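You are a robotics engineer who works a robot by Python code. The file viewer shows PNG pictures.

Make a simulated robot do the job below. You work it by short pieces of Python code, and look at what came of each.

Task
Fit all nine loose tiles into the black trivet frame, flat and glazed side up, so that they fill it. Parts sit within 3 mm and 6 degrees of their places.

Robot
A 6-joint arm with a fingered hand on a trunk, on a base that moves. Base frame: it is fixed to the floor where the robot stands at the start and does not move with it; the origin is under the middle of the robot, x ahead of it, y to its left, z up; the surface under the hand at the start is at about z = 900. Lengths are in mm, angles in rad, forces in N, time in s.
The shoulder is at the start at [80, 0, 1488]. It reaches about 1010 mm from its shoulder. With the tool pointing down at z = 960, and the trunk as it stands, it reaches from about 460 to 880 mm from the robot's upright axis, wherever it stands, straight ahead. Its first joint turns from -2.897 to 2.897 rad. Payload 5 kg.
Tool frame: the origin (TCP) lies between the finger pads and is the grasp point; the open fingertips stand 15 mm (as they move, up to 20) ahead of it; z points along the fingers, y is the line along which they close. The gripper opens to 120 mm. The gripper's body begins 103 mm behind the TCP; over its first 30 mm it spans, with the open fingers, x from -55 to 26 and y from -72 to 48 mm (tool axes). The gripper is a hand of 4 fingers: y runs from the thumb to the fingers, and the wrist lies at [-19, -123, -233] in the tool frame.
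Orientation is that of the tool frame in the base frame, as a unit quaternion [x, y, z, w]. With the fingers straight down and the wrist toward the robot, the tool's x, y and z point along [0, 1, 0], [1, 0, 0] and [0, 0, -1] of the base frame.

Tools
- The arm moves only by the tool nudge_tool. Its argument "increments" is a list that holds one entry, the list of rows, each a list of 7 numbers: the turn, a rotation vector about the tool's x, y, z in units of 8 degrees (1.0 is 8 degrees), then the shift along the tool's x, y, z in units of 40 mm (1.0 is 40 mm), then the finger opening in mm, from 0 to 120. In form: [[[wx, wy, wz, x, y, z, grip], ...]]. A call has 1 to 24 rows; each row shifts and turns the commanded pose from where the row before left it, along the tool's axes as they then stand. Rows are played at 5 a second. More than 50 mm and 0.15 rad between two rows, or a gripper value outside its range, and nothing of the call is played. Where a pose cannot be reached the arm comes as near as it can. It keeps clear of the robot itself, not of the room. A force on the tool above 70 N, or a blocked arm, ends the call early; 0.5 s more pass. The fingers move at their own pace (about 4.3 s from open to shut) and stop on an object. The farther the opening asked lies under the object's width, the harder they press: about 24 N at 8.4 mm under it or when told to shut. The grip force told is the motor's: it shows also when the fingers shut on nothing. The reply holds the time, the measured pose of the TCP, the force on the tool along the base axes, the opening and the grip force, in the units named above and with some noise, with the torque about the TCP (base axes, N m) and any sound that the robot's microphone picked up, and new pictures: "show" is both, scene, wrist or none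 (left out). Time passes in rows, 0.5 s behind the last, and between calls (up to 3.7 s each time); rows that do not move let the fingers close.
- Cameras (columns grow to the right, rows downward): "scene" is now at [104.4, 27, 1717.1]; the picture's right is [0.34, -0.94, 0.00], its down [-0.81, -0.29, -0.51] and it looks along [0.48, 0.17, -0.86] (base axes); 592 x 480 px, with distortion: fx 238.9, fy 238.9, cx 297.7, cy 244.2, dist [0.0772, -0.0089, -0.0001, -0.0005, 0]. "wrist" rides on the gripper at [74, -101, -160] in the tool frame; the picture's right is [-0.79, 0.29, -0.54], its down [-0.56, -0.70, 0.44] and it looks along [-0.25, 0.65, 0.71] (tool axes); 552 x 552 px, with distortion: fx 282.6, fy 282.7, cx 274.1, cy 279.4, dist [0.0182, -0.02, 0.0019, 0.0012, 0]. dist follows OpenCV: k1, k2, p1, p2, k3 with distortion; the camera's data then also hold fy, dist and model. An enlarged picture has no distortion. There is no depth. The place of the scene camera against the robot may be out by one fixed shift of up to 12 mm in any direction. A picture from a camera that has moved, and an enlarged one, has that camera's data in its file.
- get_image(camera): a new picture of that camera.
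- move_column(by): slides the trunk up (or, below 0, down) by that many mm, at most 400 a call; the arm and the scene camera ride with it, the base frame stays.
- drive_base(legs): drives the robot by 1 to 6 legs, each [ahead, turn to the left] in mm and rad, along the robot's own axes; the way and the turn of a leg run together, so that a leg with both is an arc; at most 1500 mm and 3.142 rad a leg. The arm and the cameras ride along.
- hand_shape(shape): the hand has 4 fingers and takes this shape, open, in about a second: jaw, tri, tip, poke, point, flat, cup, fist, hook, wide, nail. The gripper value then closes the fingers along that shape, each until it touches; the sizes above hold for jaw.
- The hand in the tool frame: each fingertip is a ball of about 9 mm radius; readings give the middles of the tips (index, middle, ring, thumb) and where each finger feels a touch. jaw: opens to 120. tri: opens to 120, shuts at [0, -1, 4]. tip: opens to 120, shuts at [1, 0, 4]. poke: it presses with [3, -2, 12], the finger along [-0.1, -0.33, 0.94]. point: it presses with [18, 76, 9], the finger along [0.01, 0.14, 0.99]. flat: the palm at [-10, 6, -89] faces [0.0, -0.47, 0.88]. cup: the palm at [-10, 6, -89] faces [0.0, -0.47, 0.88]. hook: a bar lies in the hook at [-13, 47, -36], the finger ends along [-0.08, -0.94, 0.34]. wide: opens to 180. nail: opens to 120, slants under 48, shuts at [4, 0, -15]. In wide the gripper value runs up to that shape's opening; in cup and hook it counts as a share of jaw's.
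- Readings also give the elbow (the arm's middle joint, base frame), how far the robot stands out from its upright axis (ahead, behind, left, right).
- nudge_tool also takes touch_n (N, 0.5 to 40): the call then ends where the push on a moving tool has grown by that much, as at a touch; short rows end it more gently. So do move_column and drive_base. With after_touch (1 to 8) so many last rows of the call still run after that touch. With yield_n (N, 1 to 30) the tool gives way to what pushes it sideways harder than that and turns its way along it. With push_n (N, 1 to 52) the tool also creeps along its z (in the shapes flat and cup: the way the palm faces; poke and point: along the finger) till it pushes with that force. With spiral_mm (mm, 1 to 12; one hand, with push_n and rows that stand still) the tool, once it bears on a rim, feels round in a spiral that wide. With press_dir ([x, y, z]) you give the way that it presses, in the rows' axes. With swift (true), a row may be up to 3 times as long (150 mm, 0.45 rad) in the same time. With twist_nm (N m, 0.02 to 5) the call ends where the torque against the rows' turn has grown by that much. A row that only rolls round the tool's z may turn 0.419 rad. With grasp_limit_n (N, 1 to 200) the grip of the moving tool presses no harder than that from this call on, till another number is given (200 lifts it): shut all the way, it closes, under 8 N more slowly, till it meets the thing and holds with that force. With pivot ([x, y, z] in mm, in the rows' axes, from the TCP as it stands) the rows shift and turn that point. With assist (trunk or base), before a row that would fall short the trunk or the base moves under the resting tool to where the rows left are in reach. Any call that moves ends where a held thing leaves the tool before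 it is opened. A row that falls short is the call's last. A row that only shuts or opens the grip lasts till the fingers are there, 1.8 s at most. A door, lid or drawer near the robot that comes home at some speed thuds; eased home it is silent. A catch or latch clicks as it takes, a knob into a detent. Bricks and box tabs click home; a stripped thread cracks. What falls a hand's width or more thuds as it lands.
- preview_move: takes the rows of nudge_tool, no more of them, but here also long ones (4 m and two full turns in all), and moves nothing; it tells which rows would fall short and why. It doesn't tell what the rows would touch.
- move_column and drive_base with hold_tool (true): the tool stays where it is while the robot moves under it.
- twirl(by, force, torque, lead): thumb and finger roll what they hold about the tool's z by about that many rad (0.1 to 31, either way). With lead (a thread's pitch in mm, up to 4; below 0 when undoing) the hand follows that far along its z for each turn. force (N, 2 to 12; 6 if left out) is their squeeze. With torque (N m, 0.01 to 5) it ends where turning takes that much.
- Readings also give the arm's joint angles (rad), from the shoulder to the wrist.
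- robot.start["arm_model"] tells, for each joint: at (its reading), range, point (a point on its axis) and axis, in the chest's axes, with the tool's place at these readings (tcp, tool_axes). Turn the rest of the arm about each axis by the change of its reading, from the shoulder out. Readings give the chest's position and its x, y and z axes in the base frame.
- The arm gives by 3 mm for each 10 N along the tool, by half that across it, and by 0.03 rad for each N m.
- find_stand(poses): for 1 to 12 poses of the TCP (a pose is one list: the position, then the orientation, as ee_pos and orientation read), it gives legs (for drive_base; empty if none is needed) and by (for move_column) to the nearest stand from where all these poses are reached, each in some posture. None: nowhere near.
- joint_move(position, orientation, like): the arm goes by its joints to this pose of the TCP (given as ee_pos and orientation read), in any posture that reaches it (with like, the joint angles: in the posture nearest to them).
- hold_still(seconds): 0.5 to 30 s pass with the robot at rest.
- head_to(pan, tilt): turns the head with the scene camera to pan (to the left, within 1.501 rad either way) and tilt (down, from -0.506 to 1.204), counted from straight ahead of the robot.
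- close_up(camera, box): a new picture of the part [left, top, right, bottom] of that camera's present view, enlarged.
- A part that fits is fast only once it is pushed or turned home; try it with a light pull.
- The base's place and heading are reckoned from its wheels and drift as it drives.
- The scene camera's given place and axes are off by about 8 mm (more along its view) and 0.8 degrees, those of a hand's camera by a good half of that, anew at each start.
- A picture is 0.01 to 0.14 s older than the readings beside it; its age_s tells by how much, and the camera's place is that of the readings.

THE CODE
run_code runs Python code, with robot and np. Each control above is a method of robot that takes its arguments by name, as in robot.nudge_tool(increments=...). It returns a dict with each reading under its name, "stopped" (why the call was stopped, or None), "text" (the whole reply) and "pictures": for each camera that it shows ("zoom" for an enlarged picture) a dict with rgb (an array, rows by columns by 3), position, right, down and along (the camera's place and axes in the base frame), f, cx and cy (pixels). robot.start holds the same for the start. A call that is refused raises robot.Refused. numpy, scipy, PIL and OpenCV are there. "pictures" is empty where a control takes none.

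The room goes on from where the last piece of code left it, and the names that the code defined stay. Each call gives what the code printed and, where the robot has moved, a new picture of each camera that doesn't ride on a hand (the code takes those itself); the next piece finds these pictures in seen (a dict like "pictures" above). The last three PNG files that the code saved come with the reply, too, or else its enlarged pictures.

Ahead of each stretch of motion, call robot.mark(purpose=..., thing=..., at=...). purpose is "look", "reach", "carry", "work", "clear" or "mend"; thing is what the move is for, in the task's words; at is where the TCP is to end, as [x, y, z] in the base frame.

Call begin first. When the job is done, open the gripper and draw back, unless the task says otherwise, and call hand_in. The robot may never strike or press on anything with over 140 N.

Request:
begin()

```text
The code runs in /workdir/runs/start0.
t: 0.0
ee_pos: [535.3, 473.7, 1122.2]
orientation: [0.707, 0.707, 0.001, 0.0]
wrist_force: [0.1, 0.8, 0.1]
torque: [0.01, 0.0, -0.02]
grip_width: 120.0
gripper_force: 0.2
shape: jaw
fingertips: [[8.3, 68.0, 4.0], [-13.2, 68.6, 5.0], [-36.3, 68.6, 0.4], [0.1, -69.1, 2.1]]
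joint angles: [-0.941, 0.623, 0.0, 1.599, -0.518, -1.773, 0.716]
elbow: [239.8, 216.9, 1180.1]
trunk travel left (down, up): [-767.0, 73.0]
robot x, y, heading: [3.0, -2.7, 0.001]
stands out: [627.0, 296.0, 565.0, 338.0]
chest position: [0.3, -0.6, 1487.4]
chest axes: [[1.0, 0.0, -0.0001], [0.0, 1.0, -0.0002], [0.0001, 0.0002, 1.0]]
head pan, tilt: [0.346, 1.035]
at 0 s; pictures: scene
```

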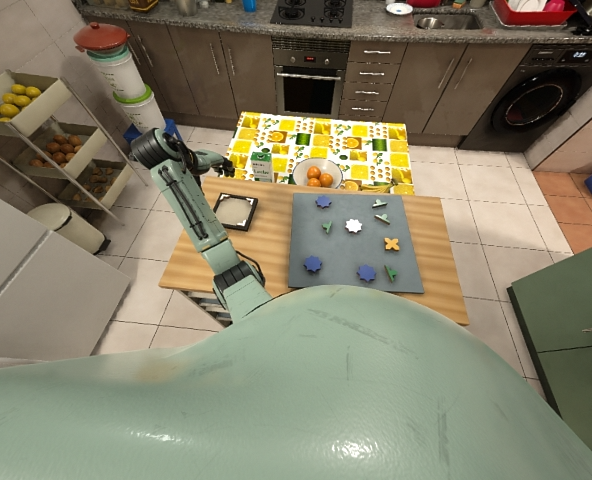

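```python
from PIL import Image
import json
print(robot.start.keys())
print(robot.start['arm_model'])
p=robot.start['pictures']
for k,v in p.items():
    print(k,{a:b for a,b in v.items() if a!='rgb'})
z1=robot.close_up(camera='scene',box=[280,180,430,300])
z2=robot.close_up(camera='scene',box=[200,180,270,240])
w=robot.get_image(camera='wrist')
for r in (z1,z2,w):
    for k,v in r['pictures'].items():
        print(k,v['rgb'].shape,{a:b for a,b in v.items() if a!='rgb'})
Image.fromarray(z1['pictures']['zoom']['rgb']).save('z1.png')
Image.fromarray(z2['pictures']['zoom']['rgb']).save('z2.png')
Image.fromarray(w['pictures']['wrist']['rgb']).save('w.png')
```

```text
dict_keys(['stopped', 'text', 't', 'ee_pos', 'orientation', 'wrist_force', 'torque', 'grip_width', 'gripper_force', 'shape', 'fingertips', 'joint angles', 'elbow', 'trunk travel left (down, up)', 'robot x, y, heading', 'stands out', 'chest position', 'chest axes', 'head pan, tilt', 'pictures', 'arm_model'])
{'at': [-0.93986, 0.62361, 0.0, 1.5989, -0.51906, -1.77413, 0.71471], 'range': [[-2.86234, 2.86234], [-1.15192, 2.16421], [0.0, 0.0], [0.03491, 2.56563], [-2.86234, 2.86234], [-2.00713, 2.00713], [-3.00197, 3.00197]], 'point': [[79.9, -0.3, 105.1], [79.9, -0.2, 0.1], [122.0, 57.4, -99.1], [238.7, 217.1, -307.8], [303.5, 305.9, -272.6], [411.9, 454.3, -132.4], [454.1, 454.3, -188.3]], 'axis': [[0.0001, 0.0002, -1.0], [0.8075, -0.5899, 0.0], [0.0, 0.0, 0.0], [0.8075, -0.5899, 0.0], [0.469, 0.6419, 0.6066], [0.5236, -0.7552, 0.3943], [0.6019, 0.0004, -0.7986]], 'slides': [False, False, False, False, False, False, False], 'tcp': [534.9, 473.8, -365.3], 'tool_axes': [[-0.0003, 1.0, 0.0002], [1.0, 0.0003, 0.0001], [0.0001, 0.0002, -1.0]]}
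scene {'position': array([ 104.4,   27. , 1717.1]), 'right': array([ 3.381e-01, -9.411e-01,  1.000e-04]), 'down': array([-0.8096, -0.291 , -0.5097]), 'along': array([ 0.4797,  0.1723, -0.8603]), 'f': 238.9, 'cx': 297.7, 'cy': 244.2, 'fy': 238.9, 'dist': array([ 0.0772, -0.0089, -0.0001, -0.0005,  0.    ]), 'model': 'radial', 'age_s': 0.025}
wrist {'position': array([ 434. ,  547.5, 1282.7]), 'right': array([ 0.2885, -0.7892,  0.5422]), 'down': array([-0.6999, -0.5602, -0.443 ]), 'along': array([ 0.6534, -0.2516, -0.714 ]), 'f': 282.6, 'cx': 274.1, 'cy': 279.4, 'fy': 282.7, 'dist': array([ 0.0182, -0.02  ,  0.0019,  0.0012,  0.    ]), 'model': 'radial', 'age_s': 0.051}
zoom (483, 592, 3) {'position': array([ 104.4,   27. , 1717.1]), 'right': array([ 3.381e-01, -9.411e-01,  1.000e-04]), 'down': array([-0.8096, -0.291 , -0.5097]), 'along': array([ 0.4797,  0.1723, -0.8603]), 'f': 960.6, 'cx': 71.1, 'cy': 257.9, 'age_s': 0.025}
zoom (483, 592, 3) {'position': array([ 104.4,   27. , 1717.1]), 'right': array([ 3.381e-01, -9.411e-01,  1.000e-04]), 'down': array([-0.8096, -0.291 , -0.5097]), 'along': array([ 0.4797,  0.1723, -0.8603]), 'f': 1933.6, 'cx': 797.4, 'cy': 516.0, 'age_s': 0.025}
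wrist (552, 552, 3) {'position': array([ 434. ,  547.5, 1282.7]), 'right': array([ 0.2885, -0.7892,  0.5422]), 'down': array([-0.6999, -0.5602, -0.443 ]), 'along': array([ 0.6534, -0.2516, -0.714 ]), 'f': 282.6, 'cx': 274.1, 'cy': 279.4, 'fy': 282.7, 'dist': array([ 0.0182, -0.02  ,  0.0019,  0.0012,  0.    ]), 'model': 'radial', 'age_s': 0.051}
at 0 s; pictures: z1.png, z2.png, w.png
```

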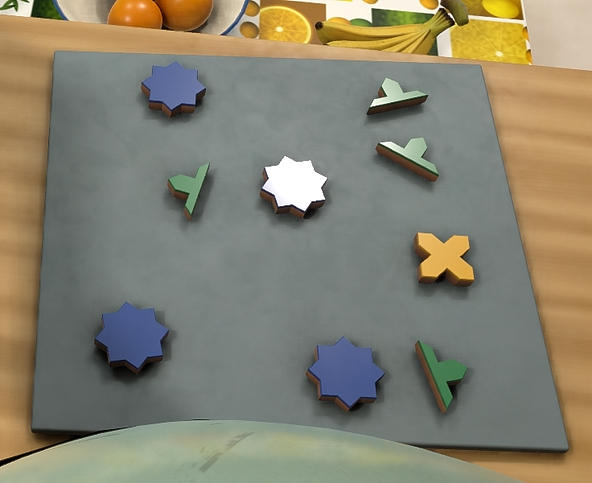

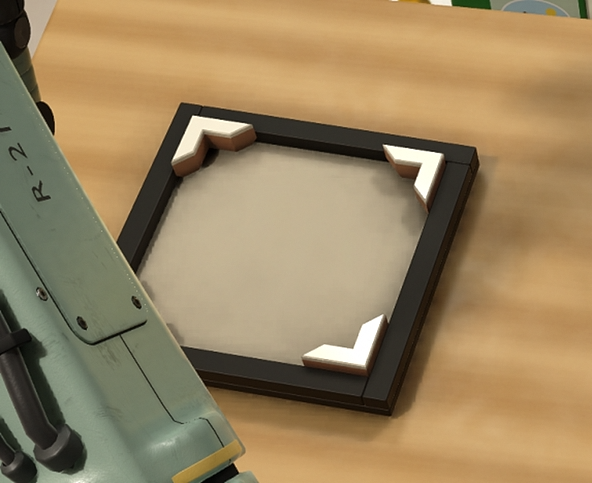

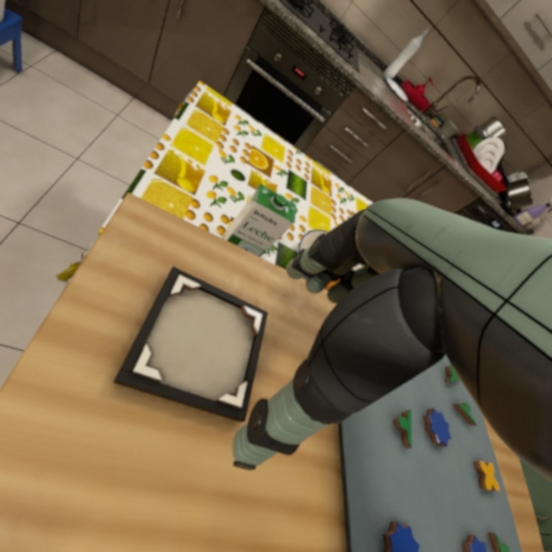

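```python
import cv2
def zoom(cam,box):
    return robot.close_up(camera=cam,box=box)['pictures']['zoom']
def save(p,n):
    Image.fromarray(p['rgb'] if isinstance(p,dict) else p).save(n)
Zf=zoom('wrist',[105,255,280,430]); save(Zf,'a.png')
Zt=zoom('wrist',[360,350,552,552]); save(Zt,'b.png')
Zs=zoom('scene',[350,250,410,295]); save(Zs,'c.png')
for v in (Zf,Zt,Zs): print(v['rgb'].shape,{a:b for a,b in v.items() if a!='rgb'})
```

```text
(552, 552, 3) {'position': array([ 434. ,  547.5, 1282.7]), 'right': array([ 0.2885, -0.7892,  0.5422]), 'down': array([-0.6999, -0.5602, -0.443 ]), 'along': array([ 0.6534, -0.2516, -0.714 ]), 'f': 892.6, 'cx': 533.3, 'cy': 78.4, 'age_s': 0.051}
(552, 552, 3) {'position': array([ 434. ,  547.5, 1282.7]), 'right': array([ 0.2885, -0.7892,  0.5422]), 'down': array([-0.6999, -0.5602, -0.443 ]), 'along': array([ 0.6534, -0.2516, -0.714 ]), 'f': 732.7, 'cx': -208.9, 'cy': -181.2, 'age_s': 0.051}
(483, 592, 3) {'position': array([ 104.4,   27. , 1717.1]), 'right': array([ 3.381e-01, -9.411e-01,  1.000e-04]), 'down': array([-0.8096, -0.291 , -0.5097]), 'along': array([ 0.4797,  0.1723, -0.8603]), 'f': 2412.2, 'cx': -524.8, 'cy': -42.4, 'age_s': 0.025}
at 0 s; pictures: a.png, b.png, c.png
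```

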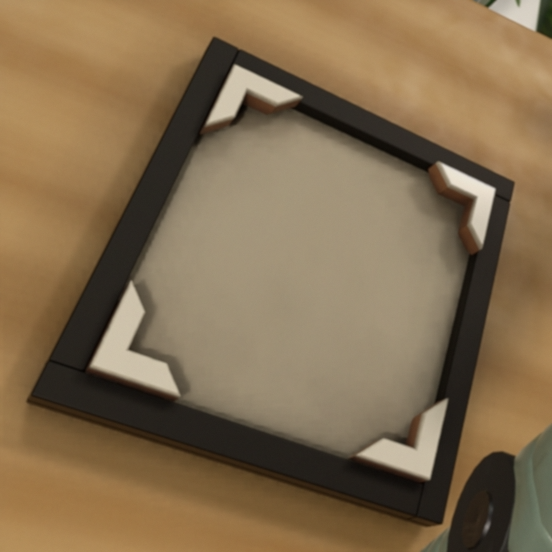

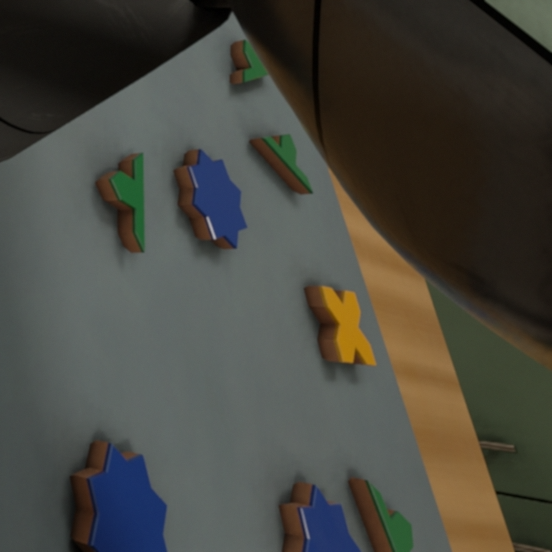

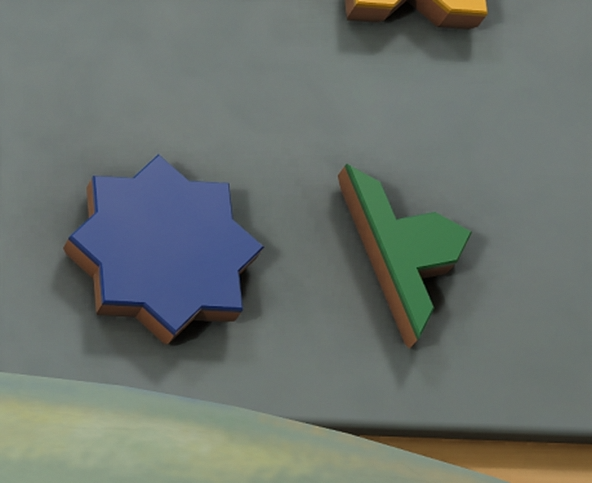

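```python
from scipy.spatial.transform import Rotation as Rot
from scipy.optimize import least_squares
from scipy import ndimage as ndi
np.set_printoptions(precision=2,suppress=True,linewidth=160)
def camR(p):
    R=np.array([p['right'],p['down'],p['along']],float)
    u,s,vt=np.linalg.svd(R); return u@vt
def proj(p,X):
    X=np.asarray(X,float); Y=(X-p['position'])@camR(p).T
    x=Y[...,0]/Y[...,2]; y=Y[...,1]/Y[...,2]
    if 'dist' in p:
        k1,k2,p1,p2,k3=p['dist']; r2=x*x+y*y; f=1+k1*r2+k2*r2**2+k3*r2**3
        x,y=x*f+2*p1*x*y+p2*(r2+2*x*x), y*f+p1*(r2+2*y*y)+2*p2*x*y
    return np.stack([p['f']*x+p['cx'],p.get('fy',p['f'])*y+p['cy']],-1)
def ray(p,uv):
    uv=np.asarray(uv,float).reshape(-1,2)
    if 'dist' in p:
        K=np.array([[p['f'],0,p['cx']],[0,p['fy'],p['cy']],[0,0,1]])
        xy=cv2.undistortPoints(uv.reshape(-1,1,2),K,np.array(p['dist'])).reshape(-1,2)
    else: xy=(uv-[p['cx'],p['cy']])/p['f']
    d=np.c_[xy,np.ones(len(xy))]@camR(p); return d/np.linalg.norm(d,axis=1)[:,None]
def onz(p,uv,z):
    d=ray(p,uv); return p['position']+d*((z-p['position'][2])/d[:,2])[:,None]
def tri(*obs):
    A=np.zeros((3,3));b=np.zeros(3)
    for p,uv in obs:
        d=ray(p,uv)[0];M=np.eye(3)-np.outer(d,d);A+=M;b+=M@p['position']
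    X=np.linalg.solve(A,b)
    return X,[np.linalg.norm(np.cross(X-p['position'],ray(p,uv)[0])) for p,uv in obs]
Z1=z1['pictures']['zoom'];Z2=z2['pictures']['zoom']
for a,b in [((192,116),(236,65)),((444,154),(495,189)),((365,367),(430,479)),((181,103),(215,37)),((477,147),(515,181))]:
    print(tri((Z2,a),(Zf,b)))
for a,b in [((209,163),(143,153)),((190,216),(144,251)),((294,184),(218,199)),((445,257),(347,327))]:
    print(tri((Z1,a),(Zt,b)))
print(onz(Zf,[(236,65),(495,189),(430,479),(89,368)],916))
print(onz(Zs,[(159,155),(264,246),(174,333),(69,238),(348,164),(419,338),(472,232)],915))
```

```text
(array([643.31, 554.38, 960.68]), [np.float64(2.8672610382563444), np.float64(2.867261038256361)])
(array([671.13, 425.98, 949.97]), [np.float64(3.539197726574642), np.float64(3.5391977265747716)])
(array([539.74, 406.16, 948.82]), [np.float64(1.0455178751071486), np.float64(1.0455178751071368)])
(array([653.02, 567.93, 955.16]), [np.float64(3.1020284327205383), np.float64(3.1020284327207213)])
(array([686.57, 415.34, 942.97]), [np.float64(3.509409868664223), np.float64(3.509409868664156)])
(array([680.34,  89.71, 945.65]), [np.float64(2.7136012808916226), np.float64(2.713601280891895)])
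(array([615.77,  90.21, 944.35]), [np.float64(1.7649051759613943), np.float64(1.76490517596136)])
(array([684.55,   4.78, 944.43]), [np.float64(2.977886694354373), np.float64(2.977886694354481)])
(array([ 652.91, -147.19,  942.24]), [np.float64(2.5338030015393853), np.float64(2.533803001539629)])
[[668.49 555.61 916.  ]
 [690.58 414.55 916.  ]
 [548.97 392.73 916.  ]
 [525.93 534.3  916.  ]]
[[ 557.3   -78.2   915.  ]
 [ 534.08 -121.23  915.  ]
 [ 489.97  -97.31  915.  ]
 [ 513.36  -54.3   915.  ]
 [ 577.19 -144.37  915.  ]
 [ 517.4  -179.19  915.  ]
 [ 565.04 -191.11  915.  ]]
at 0 s; pictures: none, as the robot has not moved
```

```python
a=zoom('wrist',[215,390,305,480]); b=zoom('wrist',[270,215,370,315])
c=zoom('wrist',[215,285,280,350]); d=zoom('wrist',[110,335,175,400])
save(np.vstack([np.hstack([a['rgb'],b['rgb']]),np.hstack([c['rgb'],d['rgb']])]),'a.png')
e=zoom('scene',[230,208,260,234]); f=zoom('scene',[378,258,408,288]); g=zoom('scene',[378,230,408,258]); h=zoom('scene',[298,250,328,278])
save(np.vstack([np.hstack([e['rgb'],f['rgb']]),np.hstack([g['rgb'],h['rgb']])]),'b.png')
print(w['text'])
```

```text
taken
at 0 s; pictures: a.png, b.png
```

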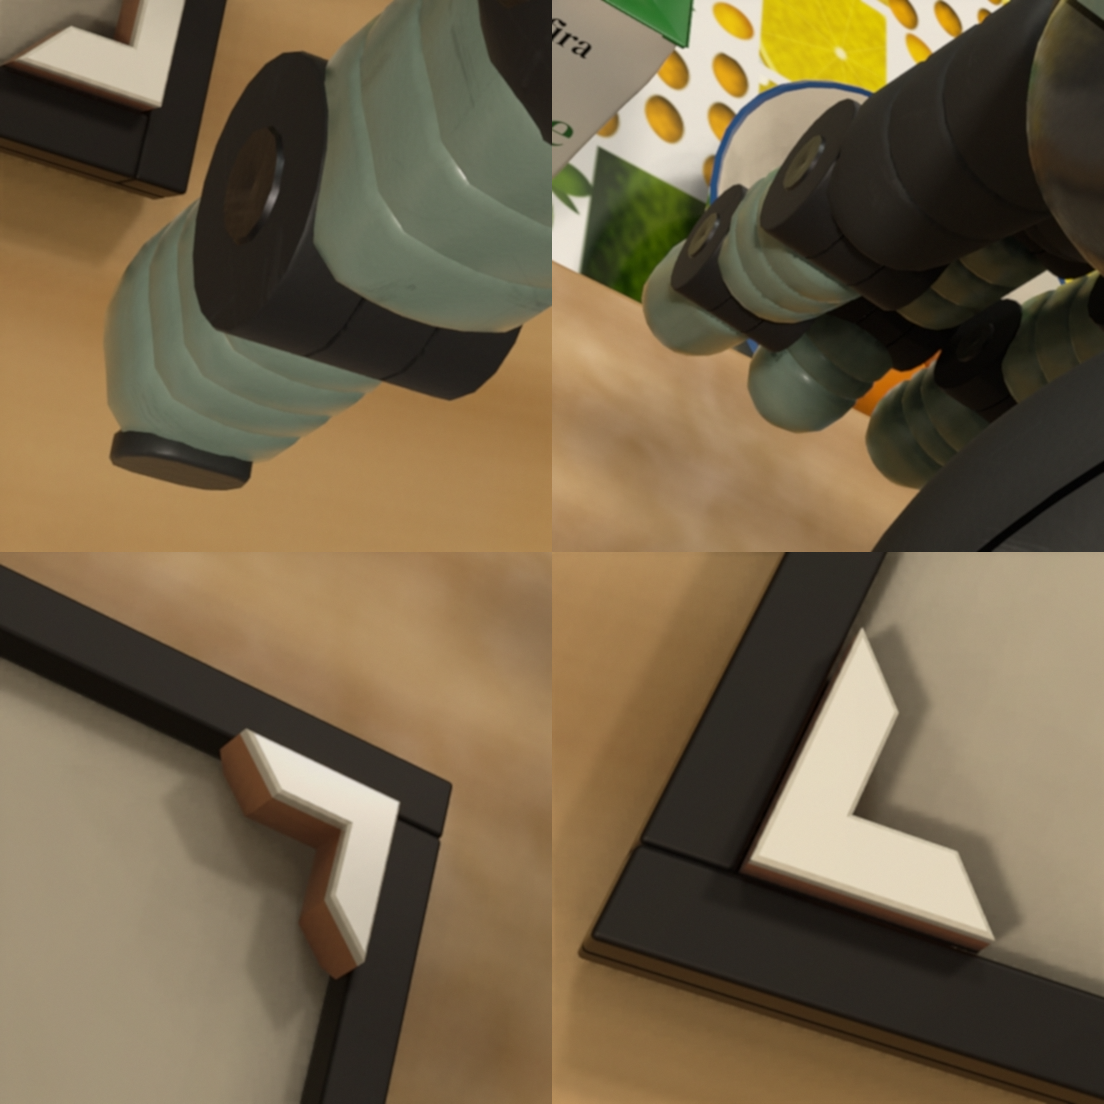

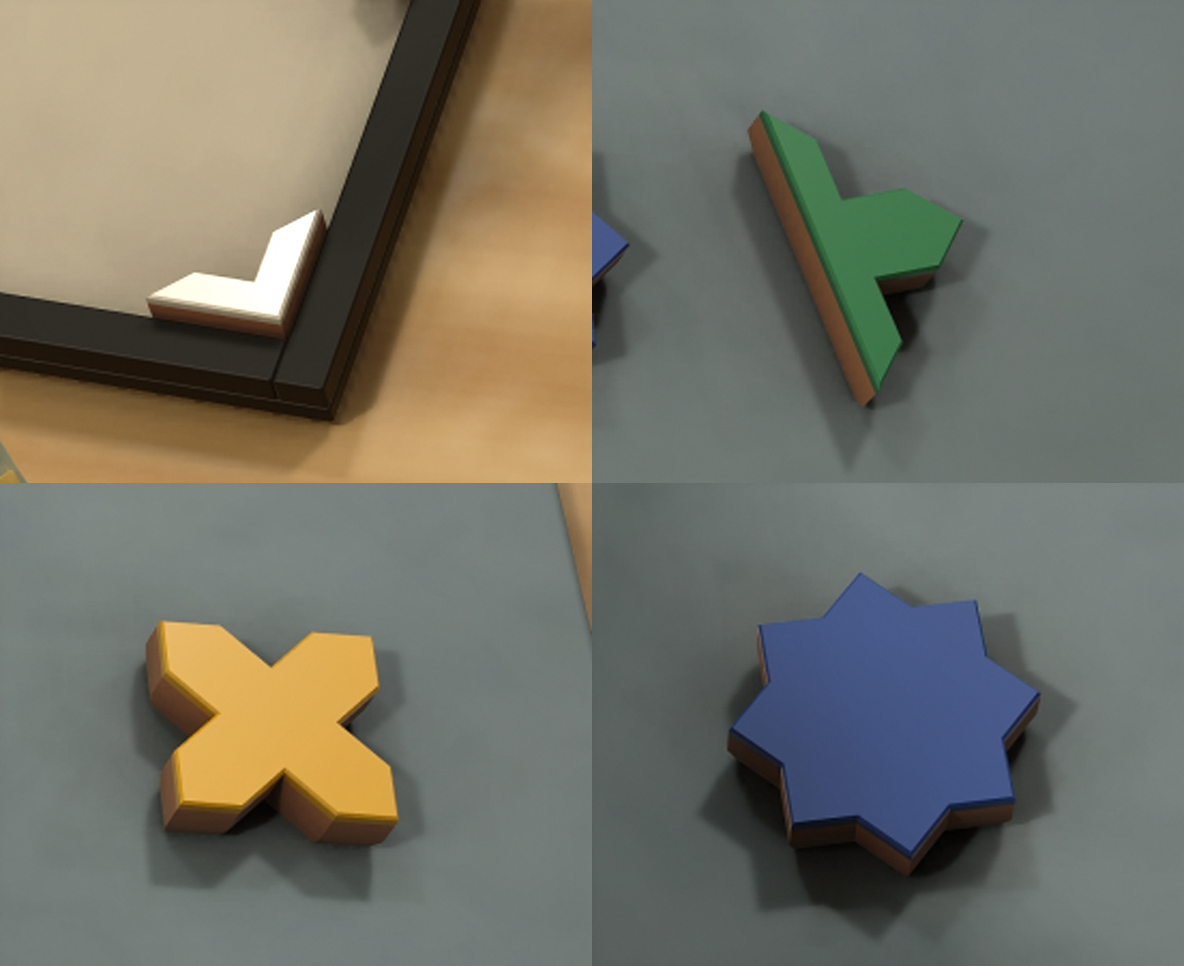

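```python
def height(p,top,bot,z):
    X=onz(p,[top],z)[0]
    r=least_squares(lambda h:proj(p,X-[0,0,h[0]])-bot,[10.]); return r.x[0],r.fun
print('cross',height(g,(398,336),(381,360),945),height(g,(181,320),(167,348),945),height(g,(162,138),(146,167),945))
print('half',height(f,(763-592,110),(748-592,131),945))
print('star',height(h,(909-592,851-483),(908-592,875-483),945))
print('corner',height(c,(246,729-552),(221,748-552),950),height(c,(364,962-552),(336,979-552),950))
def inset(P,g):
    P=np.array(P,float);n=len(P);g=np.broadcast_to(g,(n,))
    E=np.roll(P,-1,0)-P;E/=np.linalg.norm(E,axis=1)[:,None];N=np.c_[E[:,1],-E[:,0]]
    out=[]
    for i in range(n):
        out.append(np.linalg.solve(np.array([N[i-1],N[i]]),[N[i-1]@P[i]-g[i-1],N[i]@P[i]-g[i]]))
    return np.array(out)
def r2(a): return np.array([[np.cos(a),-np.sin(a)],[np.sin(a),np.cos(a)]])
q=1-np.sqrt(.5);s_=np.sqrt(.5)
def poly(kind,R,g=0,gb=None):
    if gb is None: gb=g
    if kind=='star':
        P=[(1 if i%2==0 else s_/np.cos(np.pi/8))*np.array([np.cos(i*np.pi/8),np.sin(i*np.pi/8)]) for i in range(16)];G=g
    elif kind=='cross':
        P=[r2(k*np.pi/2)@v for k in range(4) for v in [(s_,-q),(1,0),(s_,q),(q,q)]];G=g
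    elif kind=='half': # arm along +x, back on x=0
        P=[(0,-1),(q,-s_),(q,-q),(s_,-q),(1,0),(s_,q),(q,q),(q,s_),(0,1)];G=[g]*8+[gb]
    elif kind=='corner':
        P=[(0,0),(1,0),(s_,q),(q,q),(q,s_),(0,1)];G=[gb,g,g,g,g,gb]
    return inset(np.array(P)*R,G)
# rough fits from clicked vertices
def fitpts(kind,X,idx):
    def res(v): return ((poly(kind,v[3],v[4])[idx]@r2(v[2]).T+v[:2])-X[:,:2]).ravel()
    best=min((least_squares(res,[*X[:,:2].mean(0),a,32,.5]) for a in np.arange(0,6.2,.8)),key=lambda r:r.cost+(r.x[3]<0)*1e6)
    return best.x,np.abs(best.fun).max()
print(fitpts('cross',onz(g,np.array([(162,621),(163,671),(218,713),(176,750),(181,803),(243,805),(285,768),(334,813),(398,819),(391,767),(338,723),(379,686),(372,636),(314,632),(271,667),(220,625)])-[0,483],945),[(i+1)%16 for i in range(16)]))
print(fitpts('half',onz(f,np.array([(878,392),(902,342),(876,277),(941,264),(963,220),(905,188),(842,200),(817,140),(763,110)])-[592,0],945),list(range(9))))
print(fitpts('star',onz(h,np.array([(861,572),(824,618),(760,625),(770,681),(732,729),(783,764),(792,823),(858,815),(909,851),(948,805),(1014,797),(1003,739),(1040,693),(986,656),(976,600),(912,607)])-[592,483],945),list(range(16))))
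X=onz(Z2,[(192,116),(444,154),(365,367)],945);print(X,np.linalg.norm(np.diff(X,axis=0),axis=1))
print(onz(Z1,[(174,86),(294,184),(132,335),(346,372),(445,257),(199,190),(397,104),(408,159),(432,374)],945))
```

```text
cross (np.float64(10.77494550924089), array([-0.44, -0.33])) (np.float64(11.90774608944413), array([-2.73, -1.74])) (np.float64(12.35168083249835), array([-0.68, -0.39]))
half (np.float64(10.753360462750212), array([0.02, 0.01]))
star (np.float64(12.195825329388144), array([-2.43, -0.35]))
corner (np.float64(9.076199123684573), array([0.59, 0.73])) (np.float64(9.4740460897239), array([0.07, 0.12]))
(array([ 655.65, -147.04,    1.04,   34.49,    0.68]), np.float64(0.6425728742711243))
(array([ 530.73, -154.04,    5.25,   34.71,    0.55]), np.float64(0.8805705924792164))
(array([ 479.05,  103.8 ,    0.47, 2278.36, 1587.44]), np.float64(0.4155977281011616))
[[658.06 566.12 945.  ]
 [679.24 429.5  945.  ]
 [543.07 407.98 945.  ]] [138.25 137.86]
[[ 767.8   151.02  945.  ]
 [ 687.85    4.71  945.  ]
 [ 478.08  103.47  945.  ]
 [ 507.13  -83.34  945.  ]
 [ 654.05 -146.99  945.  ]
 [ 649.53   90.27  945.  ]
 [ 822.48  -72.54  945.  ]
 [ 755.93  -95.17  945.  ]
 [ 530.62 -154.28  945.  ]]
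at 0 s; pictures: none, as the robot has not moved
```

```python
AM=robot.start['arm_model']
q0=np.array(AM['at']);PT=np.array(AM['point']);AX=np.array(AM['axis']);RG=np.array(AM['range'])
T0=np.array(AM['tool_axes']).T;CH=np.array([0,0,1487.4])
def fk(qq):
    R=np.eye(3);t=np.zeros(3);pts=[]
    for i in range(7):
        pts.append(R@PT[i]+t+CH)
        if i==2: continue
        Ri=Rot.from_rotvec(AX[i]/np.linalg.norm(AX[i])*(qq[i]-q0[i])).as_matrix()
        t=t+R@(PT[i]-Ri@PT[i]);R=R@Ri
    return R@np.array(AM['tcp'])+t+CH,R@T0,np.array(pts)
def Ryaw(psi): return np.array([[-np.sin(psi),np.cos(psi),0],[np.cos(psi),np.sin(psi),0],[0,0,-1.]])
J=[0,1,3,4,5,6]
def ik(p,R,qs):
    def res(v):
        qq=np.zeros(7);qq[J]=v;pp,RR,_=fk(qq)
        return np.r_[pp-p,300*Rot.from_matrix(RR@R.T).as_rotvec()]
    r=least_squares(res,np.clip(np.array(qs)[J],RG[J,0]+1e-3,RG[J,1]-1e-3),bounds=(RG[J,0],RG[J,1]))
    qq=np.zeros(7);qq[J]=r.x;return qq,np.linalg.norm(r.fun)
locs={'frame':(600,487),'s1':(768,151),'s2':(688,5),'s3':(478,103),'s4':(507,-83),'x':(654,-147),'h1':(650,90),'h2':(822,-72),'h3':(756,-95),'h4':(531,-154)}
for k,v in locs.items():
    print(k,v)
    for d in range(-120,151,30):
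        qq,err=ik(np.array([*v,950.]),Ryaw(np.radians(d)),q0)
        print('  ',d,qq[J],round(err,1),'elbow',fk(qq)[2][3])
```

```text
308.18  299.48 1328.38]
   -30 [-0.92  0.85  0.64 -0.65 -1.43  1.52] 0.0 elbow [ 280.8   264.27 1248.9 ]
   0 [-0.87  0.63  1.06 -0.5  -1.27  0.91] 0.0 elbow [ 255.66  206.75 1181.69]
   30 [-0.77  0.55  1.19 -0.16 -1.12  0.27] 0.0 elbow [ 257.68  171.46 1161.66]
   60 [-0.66  0.6   1.12  0.25 -1.12 -0.43] 0.0 elbow [ 285.79  160.42 1172.77]
   90 [-0.59  0.77  0.8   0.56 -1.23 -1.08] 0.0 elbow [ 337.78  173.86 1222.07]
   120 [-0.58  1.07  0.21  0.67 -1.26 -1.71] 19.7 elbow [ 393.95  205.78 1325.63]
   150 [-0.61  1.1   0.21  0.57 -1.47 -2.1 ] 61.6 elbow [ 391.11  217.44 1335.72]
s1 (768, 151)
   -120 [-0.35  1.1   0.21 -0.4  -1.67  2.45] 64.9 elbow [ 437.41  129.47 1337.04]
   -90 [-0.39  1.07  0.21 -0.59 -1.51  2.05] 25.3 elbow [ 428.35  141.57 1327.02]
   -60 [-0.39  0.8   0.74 -0.64 -1.46  1.48] 0.0 elbow [ 376.13  120.22 1232.53]
   -30 [-0.33  0.6   1.11 -0.49 -1.29  0.89] 0.0 elbow [ 328.27   84.82 1173.9 ]
   0 [-0.23  0.53  1.23 -0.15 -1.13  0.25] 0.0 elbow [ 312.94   54.11 1155.83]
   30 [-0.12  0.58  1.16  0.26 -1.14 -0.44] 0.0 elbow [ 332.08   30.87 1167.02]
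   60 [-0.05  0.74  0.85  0.56 -1.26 -1.08] 0.0 elbow [ 383.13   16.27 1213.53]
   90 [-0.04  1.07  0.21  0.67 -1.28 -1.73] 15.1 elbow [ 454.81   15.43 1324.76]
   120 [-0.07  1.09  0.21  0.57 -1.49 -2.11] 56.8 elbow [ 458.34   27.53 1334.85]
   150 [-0.13  1.12  0.21  0.38 -1.65 -2.51] 86.7 elbow [ 459.34   50.13 1343.37]
s2 (688, 5)
   -120 [-0.18  0.83  0.68 -0.51 -1.92  2.2 ] 0.0 elbow [ 401.29   59.54 1241.71]
   -90 [-0.21  0.6   1.12 -0.65 -1.82  1.65] 0.0 elbow [ 334.44   55.19 1172.21]
   -60 [-0.19  0.42  1.42 -0.61 -1.59  1.15] 0.0 elbow [ 277.57   37.82 1131.49]
   -30 [-0.1   0.31  1.59 -0.37 -1.36  0.6 ] 0.0 elbow [ 239.03   15.91 1111.1 ]
   0 [ 0.03  0.29  1.62  0.02 -1.26 -0.03] 0.0 elbow [ 231.48   -4.66 1107.68]
   30 [ 0.14  0.36  1.51  0.39 -1.35 -0.65] 0.0 elbow [ 258.3   -25.71 1120.36]
   60 [ 0.19  0.51  1.26  0.61 -1.54 -1.19] 0.0 elbow [ 309.1   -45.36 1151.78]
   90 [ 0.19  0.72  0.9   0.64 -1.72 -1.69] 0.0 elbow [ 371.99  -55.03 1206.49]
   120 [ 0.13  1.06  0.21  0.5  -1.68 -2.28] 4.0 elbow [ 451.01  -49.72 1322.8 ]
   150 [ 0.05  1.08  0.21  0.28 -1.81 -2.68] 26.7 elbow [ 456.6   -20.8  1329.49]
s3 (478, 103)
   -120 [-0.43  0.19  1.56 -0.48 -2.01  2.31] 110.1 elbow [ 183.3    47.18 1094.68]
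   -90 [-0.51  0.11  1.78 -0.66 -2.01  1.79] 49.4 elbow [ 150.72   39.66 1086.7 ]
   -60 [-0.56  0.03  1.96 -0.69 -1.92  1.34] 0.0 elbow [ 122.63   26.49 1081.66]
   -30 [-0.48 -0.11  2.11 -0.53 -1.61  0.88] 0.0 elbow [  73.27   -3.71 1078.62]
   0 [-0.3  -0.19  2.18 -0.18 -1.37  0.28] 0.0 elbow [  42.83  -11.5  1080.4 ]
   30 [-0.08 -0.15  2.14  0.26 -1.4  -0.41] 0.0 elbow [  56.35   -2.15 1079.24]
   60 [ 0.04 -0.03  2.02  0.56 -1.64 -0.94] 0.0 elbow [ 107.5    -1.22 1079.48]
   90 [ 0.05  0.13  1.84  0.69 -1.91 -1.36] 0.0 elbow [ 169.02   -4.42 1088.39]
   120 [-0.03  0.22  1.64  0.66 -2.01 -1.78] 41.9 elbow [ 206.41    3.6  1098.61]
   150 [-0.14  0.34  1.36  0.48 -2.01 -2.27] 100.8 elbow [ 248.99   24.13 1115.92]
s4 (507, -83)
   -120 [-0.05  0.19  1.66 -0.65 -2.01  1.86] 54.1 elbow [ 192.74    5.23 1094.45]
   -90 [-0.1   0.11  1.86 -0.7  -1.94  1.4 ] 0.0 elbow [ 160.84    7.76 1086.71]
   -60 [-0.04 -0.04  2.03 -0.56 -1.64  0.94] 0.0 elbow [ 102.95    0.72 1079.2 ]
   -30 [ 0.12 -0.13  2.12 -0.24 -1.39  0.37] 0.0 elbow [  67.38    1.34 1078.75]
   0 [ 0.32 -0.11  2.1   0.2  -1.38 -0.3 ] 0.0 elbow [  75.24    1.38 1078.58]
   30 [ 0.45  0.01  1.98  0.52 -1.59 -0.86] 0.0 elbow [ 116.84  -18.2  1080.61]
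   60 [ 0.48  0.16  1.8   0.68 -1.85 -1.3 ] 0.0 elbow [ 169.97  -47.05 1091.33]
   90 [ 0.42  0.28  1.59  0.67 -2.01 -1.72] 24.6 elbow [ 215.66  -61.32 1106.58]
   120 [ 0.32  0.43  1.24  0.51 -2.01 -2.22] 83.9 elbow [ 274.36  -64.39 1133.46]
   150 [ 0.23  0.94  0.26  0.19 -2.01 -2.83] 86.7 elbow [ 423.16  -80.35 1280.02]
x (654, -147)
   -120 [ 0.05  0.65  1.02 -0.61 -1.93  1.9 ] 0.0 elbow [ 356.96  -13.92 1186.95]
   -90 [ 0.04  0.46  1.35 -0.66 -1.74  1.39] 0.0 elbow [ 295.46   -9.48 1140.05]
   -60 [ 0.1   0.32  1.57 -0.51 -1.49  0.88] 0.0 elbow [ 242.58  -16.63 1112.63]
   -30 [ 0.22  0.25  1.68 -0.19 -1.3   0.3 ] 0.0 elbow [ 213.38  -29.98 1102.07]
   0 [ 0.35  0.27  1.64  0.22 -1.3  -0.35] 0.0 elbow [ 218.27  -51.18 1106.03]
   30 [ 0.44  0.39  1.46  0.52 -1.46 -0.92] 0.0 elbow [ 252.2   -81.45 1125.58]
   60 [ 0.46  0.56  1.18  0.65 -1.67 -1.42] 0.0 elbow [ 303.46 -111.25 1163.5 ]
   90 [ 0.43  0.77  0.79  0.6  -1.82 -1.92] 0.0 elbow [ 364.15 -129.4  1223.28]
   120 [ 0.36  1.06  0.21  0.4  -1.77 -2.47] 6.7 elbow [ 431.   -131.31 1323.64]
   150 [ 0.27  1.08  0.21  0.16 -1.86 -2.89] 20.5 elbow [ 442.78 -100.89 1327.86]
h1 (650, 90)
   -120 [-0.32  0.79  0.74 -0.46 -2.01  2.32] 8.0 elbow [ 381.01  100.63 1229.75]
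   -90 [-0.37  0.56  1.18 -0.64 -1.93  1.77] 0.0 elbow [ 312.06   89.64 1163.02]
   -60 [-0.36  0.39  1.47 -0.64 -1.7   1.27] 0.0 elbow [ 256.56   66.93 1124.82]
   -30 [-0.29  0.26  1.66 -0.46 -1.45  0.76] 0.0 elbow [ 214.83   39.86 1103.52]
   0 [-0.16  0.21  1.73 -0.1  -1.3   0.15] 0.0 elbow [ 199.99   18.79 1097.02]
   30 [-0.03  0.26  1.66  0.3  -1.34 -0.48] 0.0 elbow [ 220.6     3.33 1103.51]
   60 [ 0.05  0.39  1.47  0.57 -1.53 -1.02] 0.0 elbow [ 268.64   -9.55 1124.8 ]
   90 [ 0.06  0.56  1.18  0.66 -1.74 -1.51] 0.0 elbow [ 328.44  -14.02 1162.98]
   120 [ 0.01  0.76  0.82  0.58 -1.89 -2.01] 0.0 elbow [ 388.08   -3.34 1218.61]
   150 [-0.07  1.06  0.21  0.35 -1.81 -2.56] 0.8 elbow [ 453.07   24.53 1321.92]
h2 (822, -72)
   -120 [-0.05  1.1   0.21 -0.53 -1.53  2.2 ] 71.1 elbow [ 459.48   19.29 1336.42]
   -90 [-0.07  1.07  0.21 -0.66 -1.32  1.81] 27.1 elbow [ 455.06   24.69 1326.49]
   -60 [-0.04  0.83  0.68 -0.6  -1.24  1.21] 0.0 elbow [ 407.     12.06 1242.28]
   -30 [ 0.04  0.67  0.98 -0.32 -1.09  0.55] 0.0 elbow [ 364.19  -12.56 1193.72]
   0 [ 0.15  0.67  0.98  0.1  -1.02 -0.17] 0.0 elbow [ 360.75  -41.61 1193.07]
   30 [ 0.23  0.82  0.69  0.49 -1.07 -0.89] 0.0 elbow [ 396.6   -73.89 1239.37]
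   60 [ 0.26  1.07  0.21  0.68 -1.13 -1.55] 25.6 elbow [ 443.22  -96.56 1326.19]
   90 [ 0.25  1.1   0.21  0.62 -1.35 -1.95] 69.7 elbow [ 448.48  -92.53 1336.08]
   120 [ 0.2   1.12  0.21  0.47 -1.54 -2.34] 105.4 elbow [ 455.86  -76.81 1345.76]
   150 [ 0.13  1.14  0.21  0.23 -1.67 -2.77] 125.5 elbow [ 462.3   -52.13 1351.94]
h3 (756, -95)
   -120 [-0.03  1.07  0.21 -0.54 -1.59  2.19] 23.9 elbow [ 456.02   10.27 1327.15]
   -90 [-0.04  0.8   0.75 -0.65 -1.57  1.62] 0.0 elbow [ 398.14   13.41 1230.95]
   -60 [-0.    0.58  1.14 -0.56 -1.4   1.06] 0.0 elbow [ 335.89    0.62 1168.53]
   -30 [ 0.09  0.48  1.32 -0.27 -1.21  0.45] 0.0 elbow [ 301.26  -20.04 1144.17]
   0 [ 0.2   0.49  1.31  0.13 -1.16 -0.22] 0.0 elbow [ 300.    -45.66 1145.79]
   30 [ 0.29  0.6   1.11  0.48 -1.27 -0.85] 0.0 elbow [ 331.57  -75.41 1173.98]
   60 [ 0.32  0.84  0.66  0.64 -1.4  -1.45] 0.0 elbow [ 392.25 -104.59 1244.93]
   90 [ 0.3   1.08  0.21  0.61 -1.45 -1.99] 29.3 elbow [ 439.74 -112.18 1328.49]
   120 [ 0.25  1.1   0.21  0.45 -1.63 -2.38] 63.6 elbow [ 448.88  -93.71 1337.79]
   150 [ 0.17  1.12  0.21  0.21 -1.75 -2.8 ] 81.9 elbow [ 456.88  -66.66 1343.37]
h4 (531, -154)
   -120 [ 0.08  0.29  1.57 -0.67 -2.01  1.74] 24.7 elbow [ 231.75  -13.11 1107.98]
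   -90 [ 0.07  0.16  1.79 -0.67 -1.83  1.28] 0.0 elbow [ 182.67   -7.55 1091.72]
   -60 [ 0.15  0.03  1.96 -0.49 -1.55  0.8 ] 0.0 elbow [ 129.68   -7.81 1081.65]
   -30 [ 0.32 -0.03  2.02 -0.13 -1.36  0.19] 0.0 elbow [ 104.81   -8.31 1079.38]
   0 [ 0.49  0.01  1.97  0.29 -1.41 -0.45] 0.0 elbow [ 119.28  -20.97 1080.97]
   30 [ 0.58  0.14  1.82  0.57 -1.62 -0.97] 0.0 elbow [ 158.94  -51.95 1089.59]
   60 [ 0.59  0.29  1.61  0.68 -1.87 -1.41] 0.0 elbow [ 208.2   -85.41 1108.62]
   90 [ 0.52  0.43  1.35  0.63 -2.01 -1.86] 25.5 elbow [ 257.53 -103.01 1133.72]
   120 [ 0.44  0.8   0.61  0.4  -2.01 -2.46] 61.8 elbow [ 368.64 -134.58 1230.84]
   150 [ 0.34  0.96  0.29  0.12 -2.01 -2.94] 57.8 elbow [ 416.44 -117.75 1286.93]
at 0 s; pictures: none, as the robot has not moved
```

```python
def feat(kind,rgb):
    I=rgb.astype(np.float32);Rr,G,B=I[...,0],I[...,1],I[...,2]
    if kind=='star': return B-Rr
    if kind=='half': return G-Rr
    if kind=='cross': return G-B
    return (G+B)/2
KIND={'s':'star','h':'half','x':'cross'}
def mask(kind,rgb):
    I=rgb.astype(np.float32);Rr,G,B=I[...,0],I[...,1],I[...,2]
    if kind=='star': return ((B-Rr>25)&(B-G>15))|(I.min(-1)>200)
    if kind=='half': return (G-Rr>14)&(G-B>12)
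    if kind=='cross': return (G-B>60)
def coarse(p,kind,xy,z,R=34.6,g=.7,rad=50):
    xs=np.arange(-rad,rad,.5);U,V=np.meshgrid(xs,xs)
    uv=proj(p,np.stack([U+xy[0],V+xy[1],U*0+z],-1)).astype(np.float32)
    im=cv2.remap(p['rgb'],uv[...,0],uv[...,1],cv2.INTER_LINEAR)
    m=mask(kind,im);lab,n=ndi.label(m);k=1+np.argmax(ndi.sum(m,lab,range(1,n+1)));m=lab==k
    c=np.array([U[m].mean(),V[m].mean()]);P=poly(kind,R,g)
    M=cv2.moments(P.astype(np.float32));pc=np.array([M['m10'],M['m01']])/M['m00']
    best=(0,)
    for a in np.radians(np.arange(0,{'star':45,'cross':90,'half':360}[kind],1.)):
        Q=(P-pc)@r2(a).T+c;t=np.zeros(m.shape,np.uint8);cv2.fillPoly(t,[np.round((Q+rad)*2*16).astype(np.int32)],1,shift=4)
        iou=(m&(t>0)).sum()/(m|(t>0)).sum()
        if iou>best[0]: best=(iou,*(np.array(xy)+c-r2(a)@pc),a)
    return np.array(best[1:]),best[0]
S0=robot.start['pictures']['scene']
def zoomat(cam,full,X,half):
    u=proj(full,X);H,W=full['rgb'].shape[:2]
    hw=half*W/H
    u=np.clip(u,[hw,half],[W-hw,H-half])
    return zoom(cam,[int(round(u[0]-hw)),int(round(u[1]-half)),int(round(u[0]+hw)),int(round(u[1]+half))])
tiles={};SZ={}
for k,v in locs.items():
    if k=='frame': continue
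    SZ[k]=zoomat('scene',S0,[*v,945],20)
    tiles[k],iou=coarse(SZ[k],KIND[k[0]],v,945)
    print(k,tiles[k][:2],np.degrees(tiles[k][2]),round(iou,2))
SZ['frame']=zoomat('scene',S0,[600,487,945],28)
ims=[cv2.resize(SZ[k]['rgb'][90:390,146:446],(400,400)) for k in tiles]
save(np.vstack([np.hstack(ims[i*3:i*3+3]) for i in range(3)]),'a.png')
```

```text
s1 [768.77 151.85] 12.000000000000002 0.96
s2 [688.43   4.95] 29.999999999999996 0.96
s3 [478.99 103.71] 27.0 0.98
s4 [508.03 -83.23] 16.0 0.98
x [ 654.88 -146.66] 59.99999999999999 0.97
h1 [651.74  88.98] 90.0 0.94
h2 [827.81 -76.22] 37.0 0.68
h3 [754.37 -97.44] 344.0 0.72
h4 [ 530.47 -153.44] 301.0 0.93
at 0 s; pictures: a.png
```

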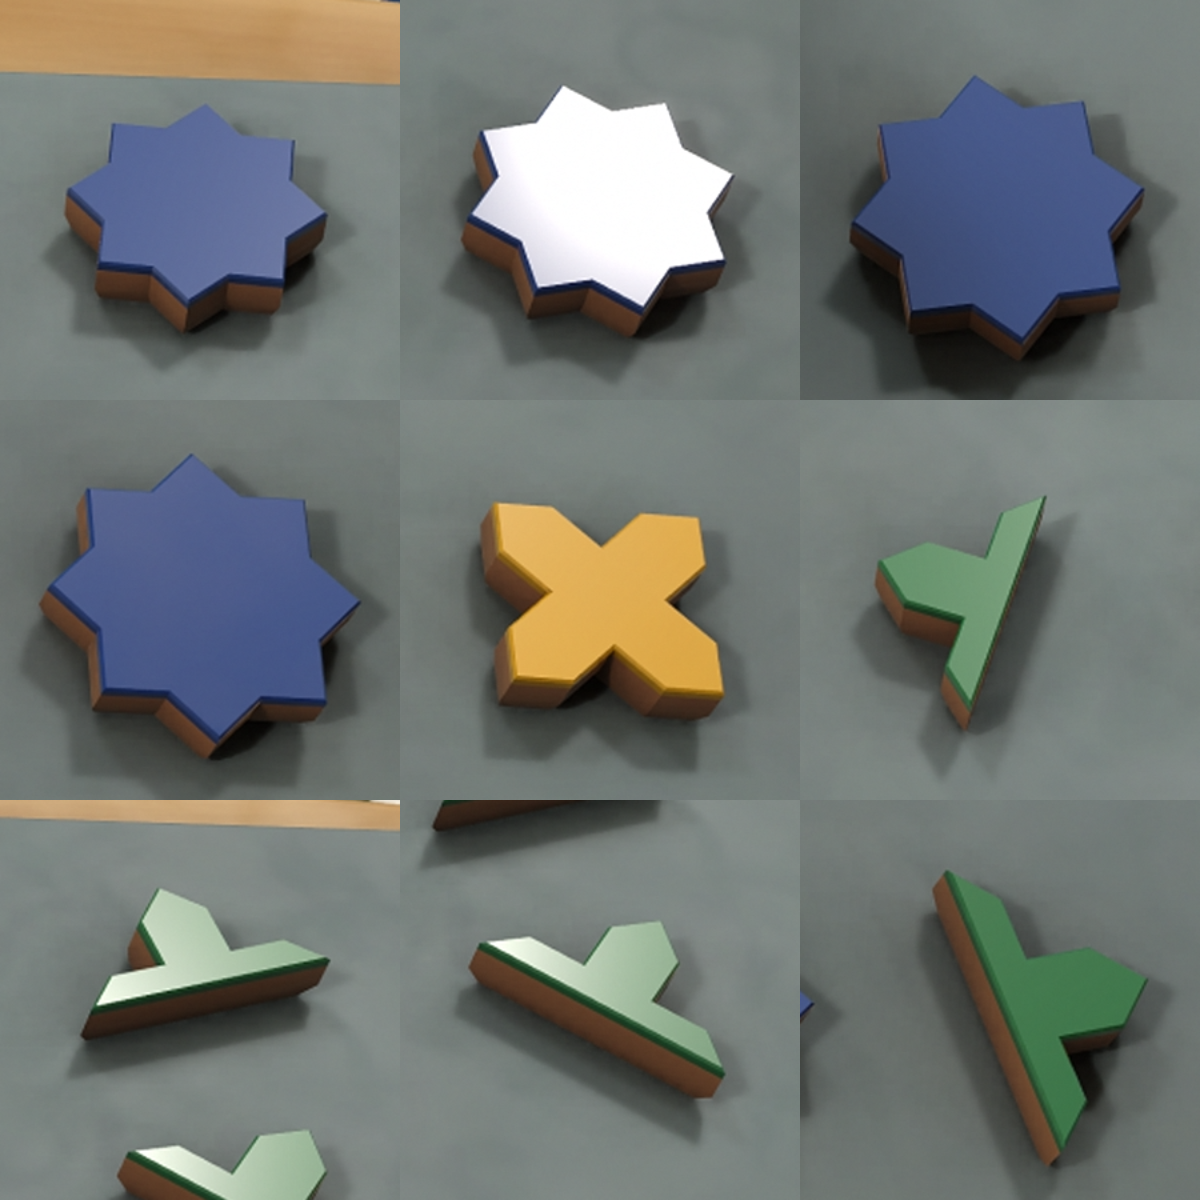

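```python
def quat(R): return Rot.from_matrix(R).as_quat()
cmd={'p':np.array([535.2,473.5,1122.1]),'R':Ryaw(0.),'g':120.}
def rows_from(poses,start=None):
    p,R=(cmd['p'],cmd['R']) if start is None else start
    rows=[]
    for pp,RR,gg in poses:
        rows.append([*(Rot.from_matrix(R.T@RR).as_rotvec()/np.radians(8)),*(R.T@(pp-p)/40),float(gg)]);p,R=pp,RR
    return [[float(x) for x in r] for r in rows]
test=[((648,495,950),99),((648,495,990),99),((553,480,950),99),((775,-103,945),74),((843,-62,945),-53),((479,104,945),4),((508,-83,945),-6),((541,-172,945),31)]
for pp,a in test:
    r=robot.preview_move(increments=[rows_from([(np.array(pp,float),Ryaw(np.radians(a)),120)])])
    print(pp,a,r['text'])
print(robot.find_stand(poses=[[*map(float,pp),*map(float,quat(Ryaw(np.radians(a))))] for pp,a in test])['text'])
for dz in (0,60,100):
    print(dz)
    for pp,a in test:
        qq,err=ik(np.array(pp,float)+[0,0,dz],Ryaw(np.radians(a)),q0);print('  ',pp,a,qq[J],round(err,1),fk(qq)[2][3]-[0,0,dz])
```

```text
(648, 495, 950) 99 would fall short: row 1 (row 1: the arm is stretched; short by 15.0 mm and 0.122 rad; the last pose is in reach with the trunk moved by -100.0 mm; with assist the robot looks for a place from which the rows are in reach)
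fingertips at the last pose, as now bent (base frame): [[629.0, 561.0, 947.0], [651.0, 566.0, 946.0], [672.0, 569.0, 951.0], [659.0, 427.0, 949.0]]
(648, 495, 990) 99 would fall short: row 1 (row 1: the arm is stretched; short by 5.0 mm and 0.052 rad; the last pose is in reach with the trunk moved by -50.0 mm; with assist the robot looks for a place from which the rows are in reach)
fingertips at the last pose, as now bent (base frame): [[629.0, 561.0, 987.0], [651.0, 566.0, 986.0], [672.0, 569.0, 991.0], [659.0, 427.0, 989.0]]
(553, 480, 950) 99 every row is in reach
fingertips at the last pose, as now bent (base frame): [[534.0, 546.0, 947.0], [556.0, 551.0, 946.0], [578.0, 554.0, 951.0], [564.0, 412.0, 949.0]]
(775, -103, 945) 74 would fall short: row 1 (row 1: the arm is stretched; short by 31.0 mm and 0.07 rad; the last pose is in reach with the trunk moved by -100.0 mm; with assist the robot looks for a place from which the rows are in reach)
fingertips at the last pose, as now bent (base frame): [[786.0, -35.0, 942.0], [807.0, -40.0, 941.0], [829.0, -46.0, 946.0], [756.0, -169.0, 944.0]]
(843, -62, 945) -53 every row is in reach
fingertips at the last pose, as now bent (base frame): [[890.0, -111.0, 942.0], [873.0, -125.0, 941.0], [856.0, -138.0, 946.0], [801.0, -6.0, 944.0]]
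(479, 104, 945) 4 every row is in reach
fingertips at the last pose, as now bent (base frame): [[546.0, 117.0, 942.0], [549.0, 95.0, 941.0], [550.0, 73.0, 946.0], [410.0, 100.0, 944.0]]
(508, -83, 945) -6 every row is in reach
fingertips at the last pose, as now bent (base frame): [[576.0, -82.0, 942.0], [575.0, -104.0, 941.0], [573.0, -125.0, 946.0], [439.0, -75.0, 944.0]]
(541, -172, 945) 31 every row is in reach
fingertips at the last pose, as now bent (base frame): [[595.0, -130.0, 942.0], [607.0, -148.0, 941.0], [619.0, -167.0, 946.0], [482.0, -207.0, 944.0]]
legs: None
by: None
0
   (648, 495, 950) 99 [-0.56  1.07  0.21  0.67 -1.06 -1.44] 19.9 [ 397.97  198.96 1324.96]
   (648, 495, 990) 99 [-0.56  1.12  0.21  0.66 -1.12 -1.4 ] 8.1 [ 405.15  202.41 1344.6 ]
   (553, 480, 950) 99 [-0.62  0.68  0.98  0.58 -1.37 -1.15] 0.0 [ 312.29  164.13 1193.83]
   (775, -103, 945) 74 [ 0.32  1.06  0.21  0.66 -1.31 -1.79] 22.5 [ 435.81 -117.74 1323.74]
   (843, -62, 945) -53 [-0.04  0.9   0.53 -0.59 -1.1   1.15] 0.0 [ 422.86   12.33 1265.  ]
   (479, 104, 945) 4 [-0.27 -0.19  2.17 -0.12 -1.34  0.19] 0.0 [  41.47  -10.76 1080.5 ]
   (508, -83, 945) -6 [ 0.29 -0.12  2.1   0.11 -1.34 -0.17] 0.0 [  69.59    2.84 1078.69]
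   (541, -172, 945) 31 [ 0.6   0.18  1.75  0.58 -1.62 -1.02] 0.0 [ 172.41  -63.87 1094.24]
60
   (648, 495, 950) 99 [-0.56  1.15  0.21  0.65 -1.15 -1.38] 2.9 [ 408.4   204.04 1294.71]
   (648, 495, 990) 99 [-0.56  1.06  0.51  0.61 -1.33 -1.25] 0.0 [ 397.81  197.26 1262.59]
   (553, 480, 950) 99 [-0.62  0.69  1.13  0.57 -1.51 -1.06] 0.0 [ 314.71  165.84 1136.73]
   (775, -103, 945) 74 [ 0.32  1.14  0.21  0.65 -1.41 -1.74] 5.8 [ 446.35 -122.05 1292.68]
   (843, -62, 945) -53 [-0.04  0.85  0.8  -0.54 -1.29  1.02] 0.0 [ 411.78   11.93 1188.77]
   (479, 104, 945) 4 [-0.27 -0.13  2.3  -0.12 -1.53  0.16] 0.0 [  65.66   -4.12 1018.82]
   (508, -83, 945) -6 [ 0.29 -0.06  2.23  0.11 -1.53 -0.15] 0.0 [  93.16   -4.09 1018.78]
   (541, -172, 945) 31 [ 0.6   0.23  1.87  0.59 -1.76 -0.93] 0.0 [ 187.76  -74.44 1040.04]
100
   (648, 495, 950) 99 [-0.56  1.06  0.51  0.61 -1.33 -1.25] 0.0 [ 397.81  197.26 1222.59]
   (648, 495, 990) 99 [-0.56  1.05  0.65  0.59 -1.44 -1.17] 0.0 [ 395.89  196.07 1217.55]
   (553, 480, 950) 99 [-0.62  0.71  1.21  0.57 -1.59 -1.  ] 0.0 [ 319.86  169.49 1103.11]
   (775, -103, 945) 74 [ 0.32  1.09  0.43  0.64 -1.56 -1.63] 0.0 [ 439.55 -119.96 1233.82]
   (843, -62, 945) -53 [-0.04  0.86  0.91 -0.53 -1.39  0.96] 0.0 [ 412.74   11.97 1150.11]
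   (479, 104, 945) 4 [-0.27 -0.07  2.38 -0.12 -1.67  0.15] 0.0 [ 89.55   2.43 978.67]
   (508, -83, 945) -6 [ 0.29 -0.    2.3   0.11 -1.66 -0.14] 0.0 [115.82 -10.74 980.26]
   (541, -172, 945) 31 [ 0.6   0.28  1.93  0.61 -1.85 -0.86] 0.0 [ 201.9   -84.17 1006.27]
at 0 s; pictures: scene
```

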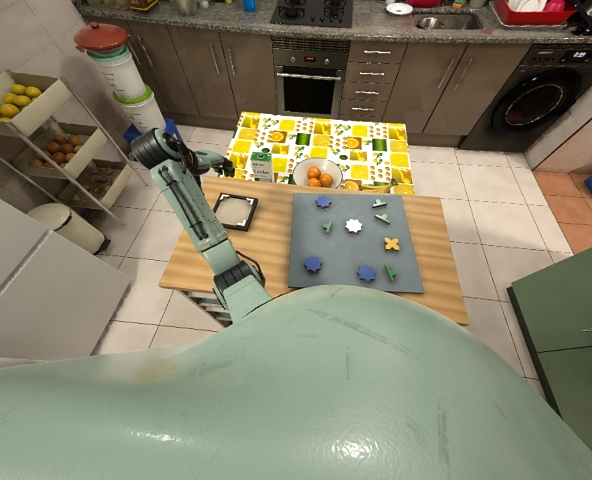

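```python
def fs(t): return robot.find_stand(poses=[[*map(float,pp),*map(float,quat(Ryaw(np.radians(a))))] for pp,a in t])['text'].replace('\n',' ')
print(fs(test[:5]));print(fs(test[:3]));print(fs(test[3:4]));print(fs(test[:5]+test[7:]));print(fs(test[:3]+test[5:6]));print(fs(test[:3]+test[6:7]))
W0=w['pictures']['wrist']
print('carton',tri((S0,(261,152)),(W0,(277,197))))
print('table',onz(S0,[(160,284),(468,322),(440,198),(205,177)],930))
print('table corner',tri((S0,(205,177)),(W0,(128,194))))
print('mat',onz(Z1,[(55,51),(480,65),(568,448),(32,428)],934))
```

```text
legs: None by: None
legs: [[0.0, -1.571], [-150.0, 0.0], [0.0, 1.571]] by: -200.0
legs: [[0.0, -1.107], [167.7, 0.0], [0.0, 1.107]] by: -200.0
legs: None by: None
legs: [[0.0, -1.571], [-225.0, 0.0], [0.0, 1.571]] by: -100.0
legs: [[0.0, -1.571], [-150.0, 0.0], [0.0, 1.571]] by: -200.0
carton (array([916.49, 496.82, 969.75]), [np.float64(10.25970592497509), np.float64(10.259705924975034)])
table [[ 236.49  572.45  930.  ]
 [ 457.89 -408.27  930.  ]
 [ 957.45 -301.46  930.  ]
 [ 733.11  696.2   930.  ]]
table corner (array([707.92, 671.28, 957.52]), [np.float64(2.513822987329264), np.float64(2.5138229873292506)])
mat [[ 780.96  288.6   934.  ]
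 [ 916.75 -148.52  934.  ]
 [ 507.22 -276.17  934.  ]
 [ 370.15  158.04  934.  ]]
at 0 s; pictures: scene
```

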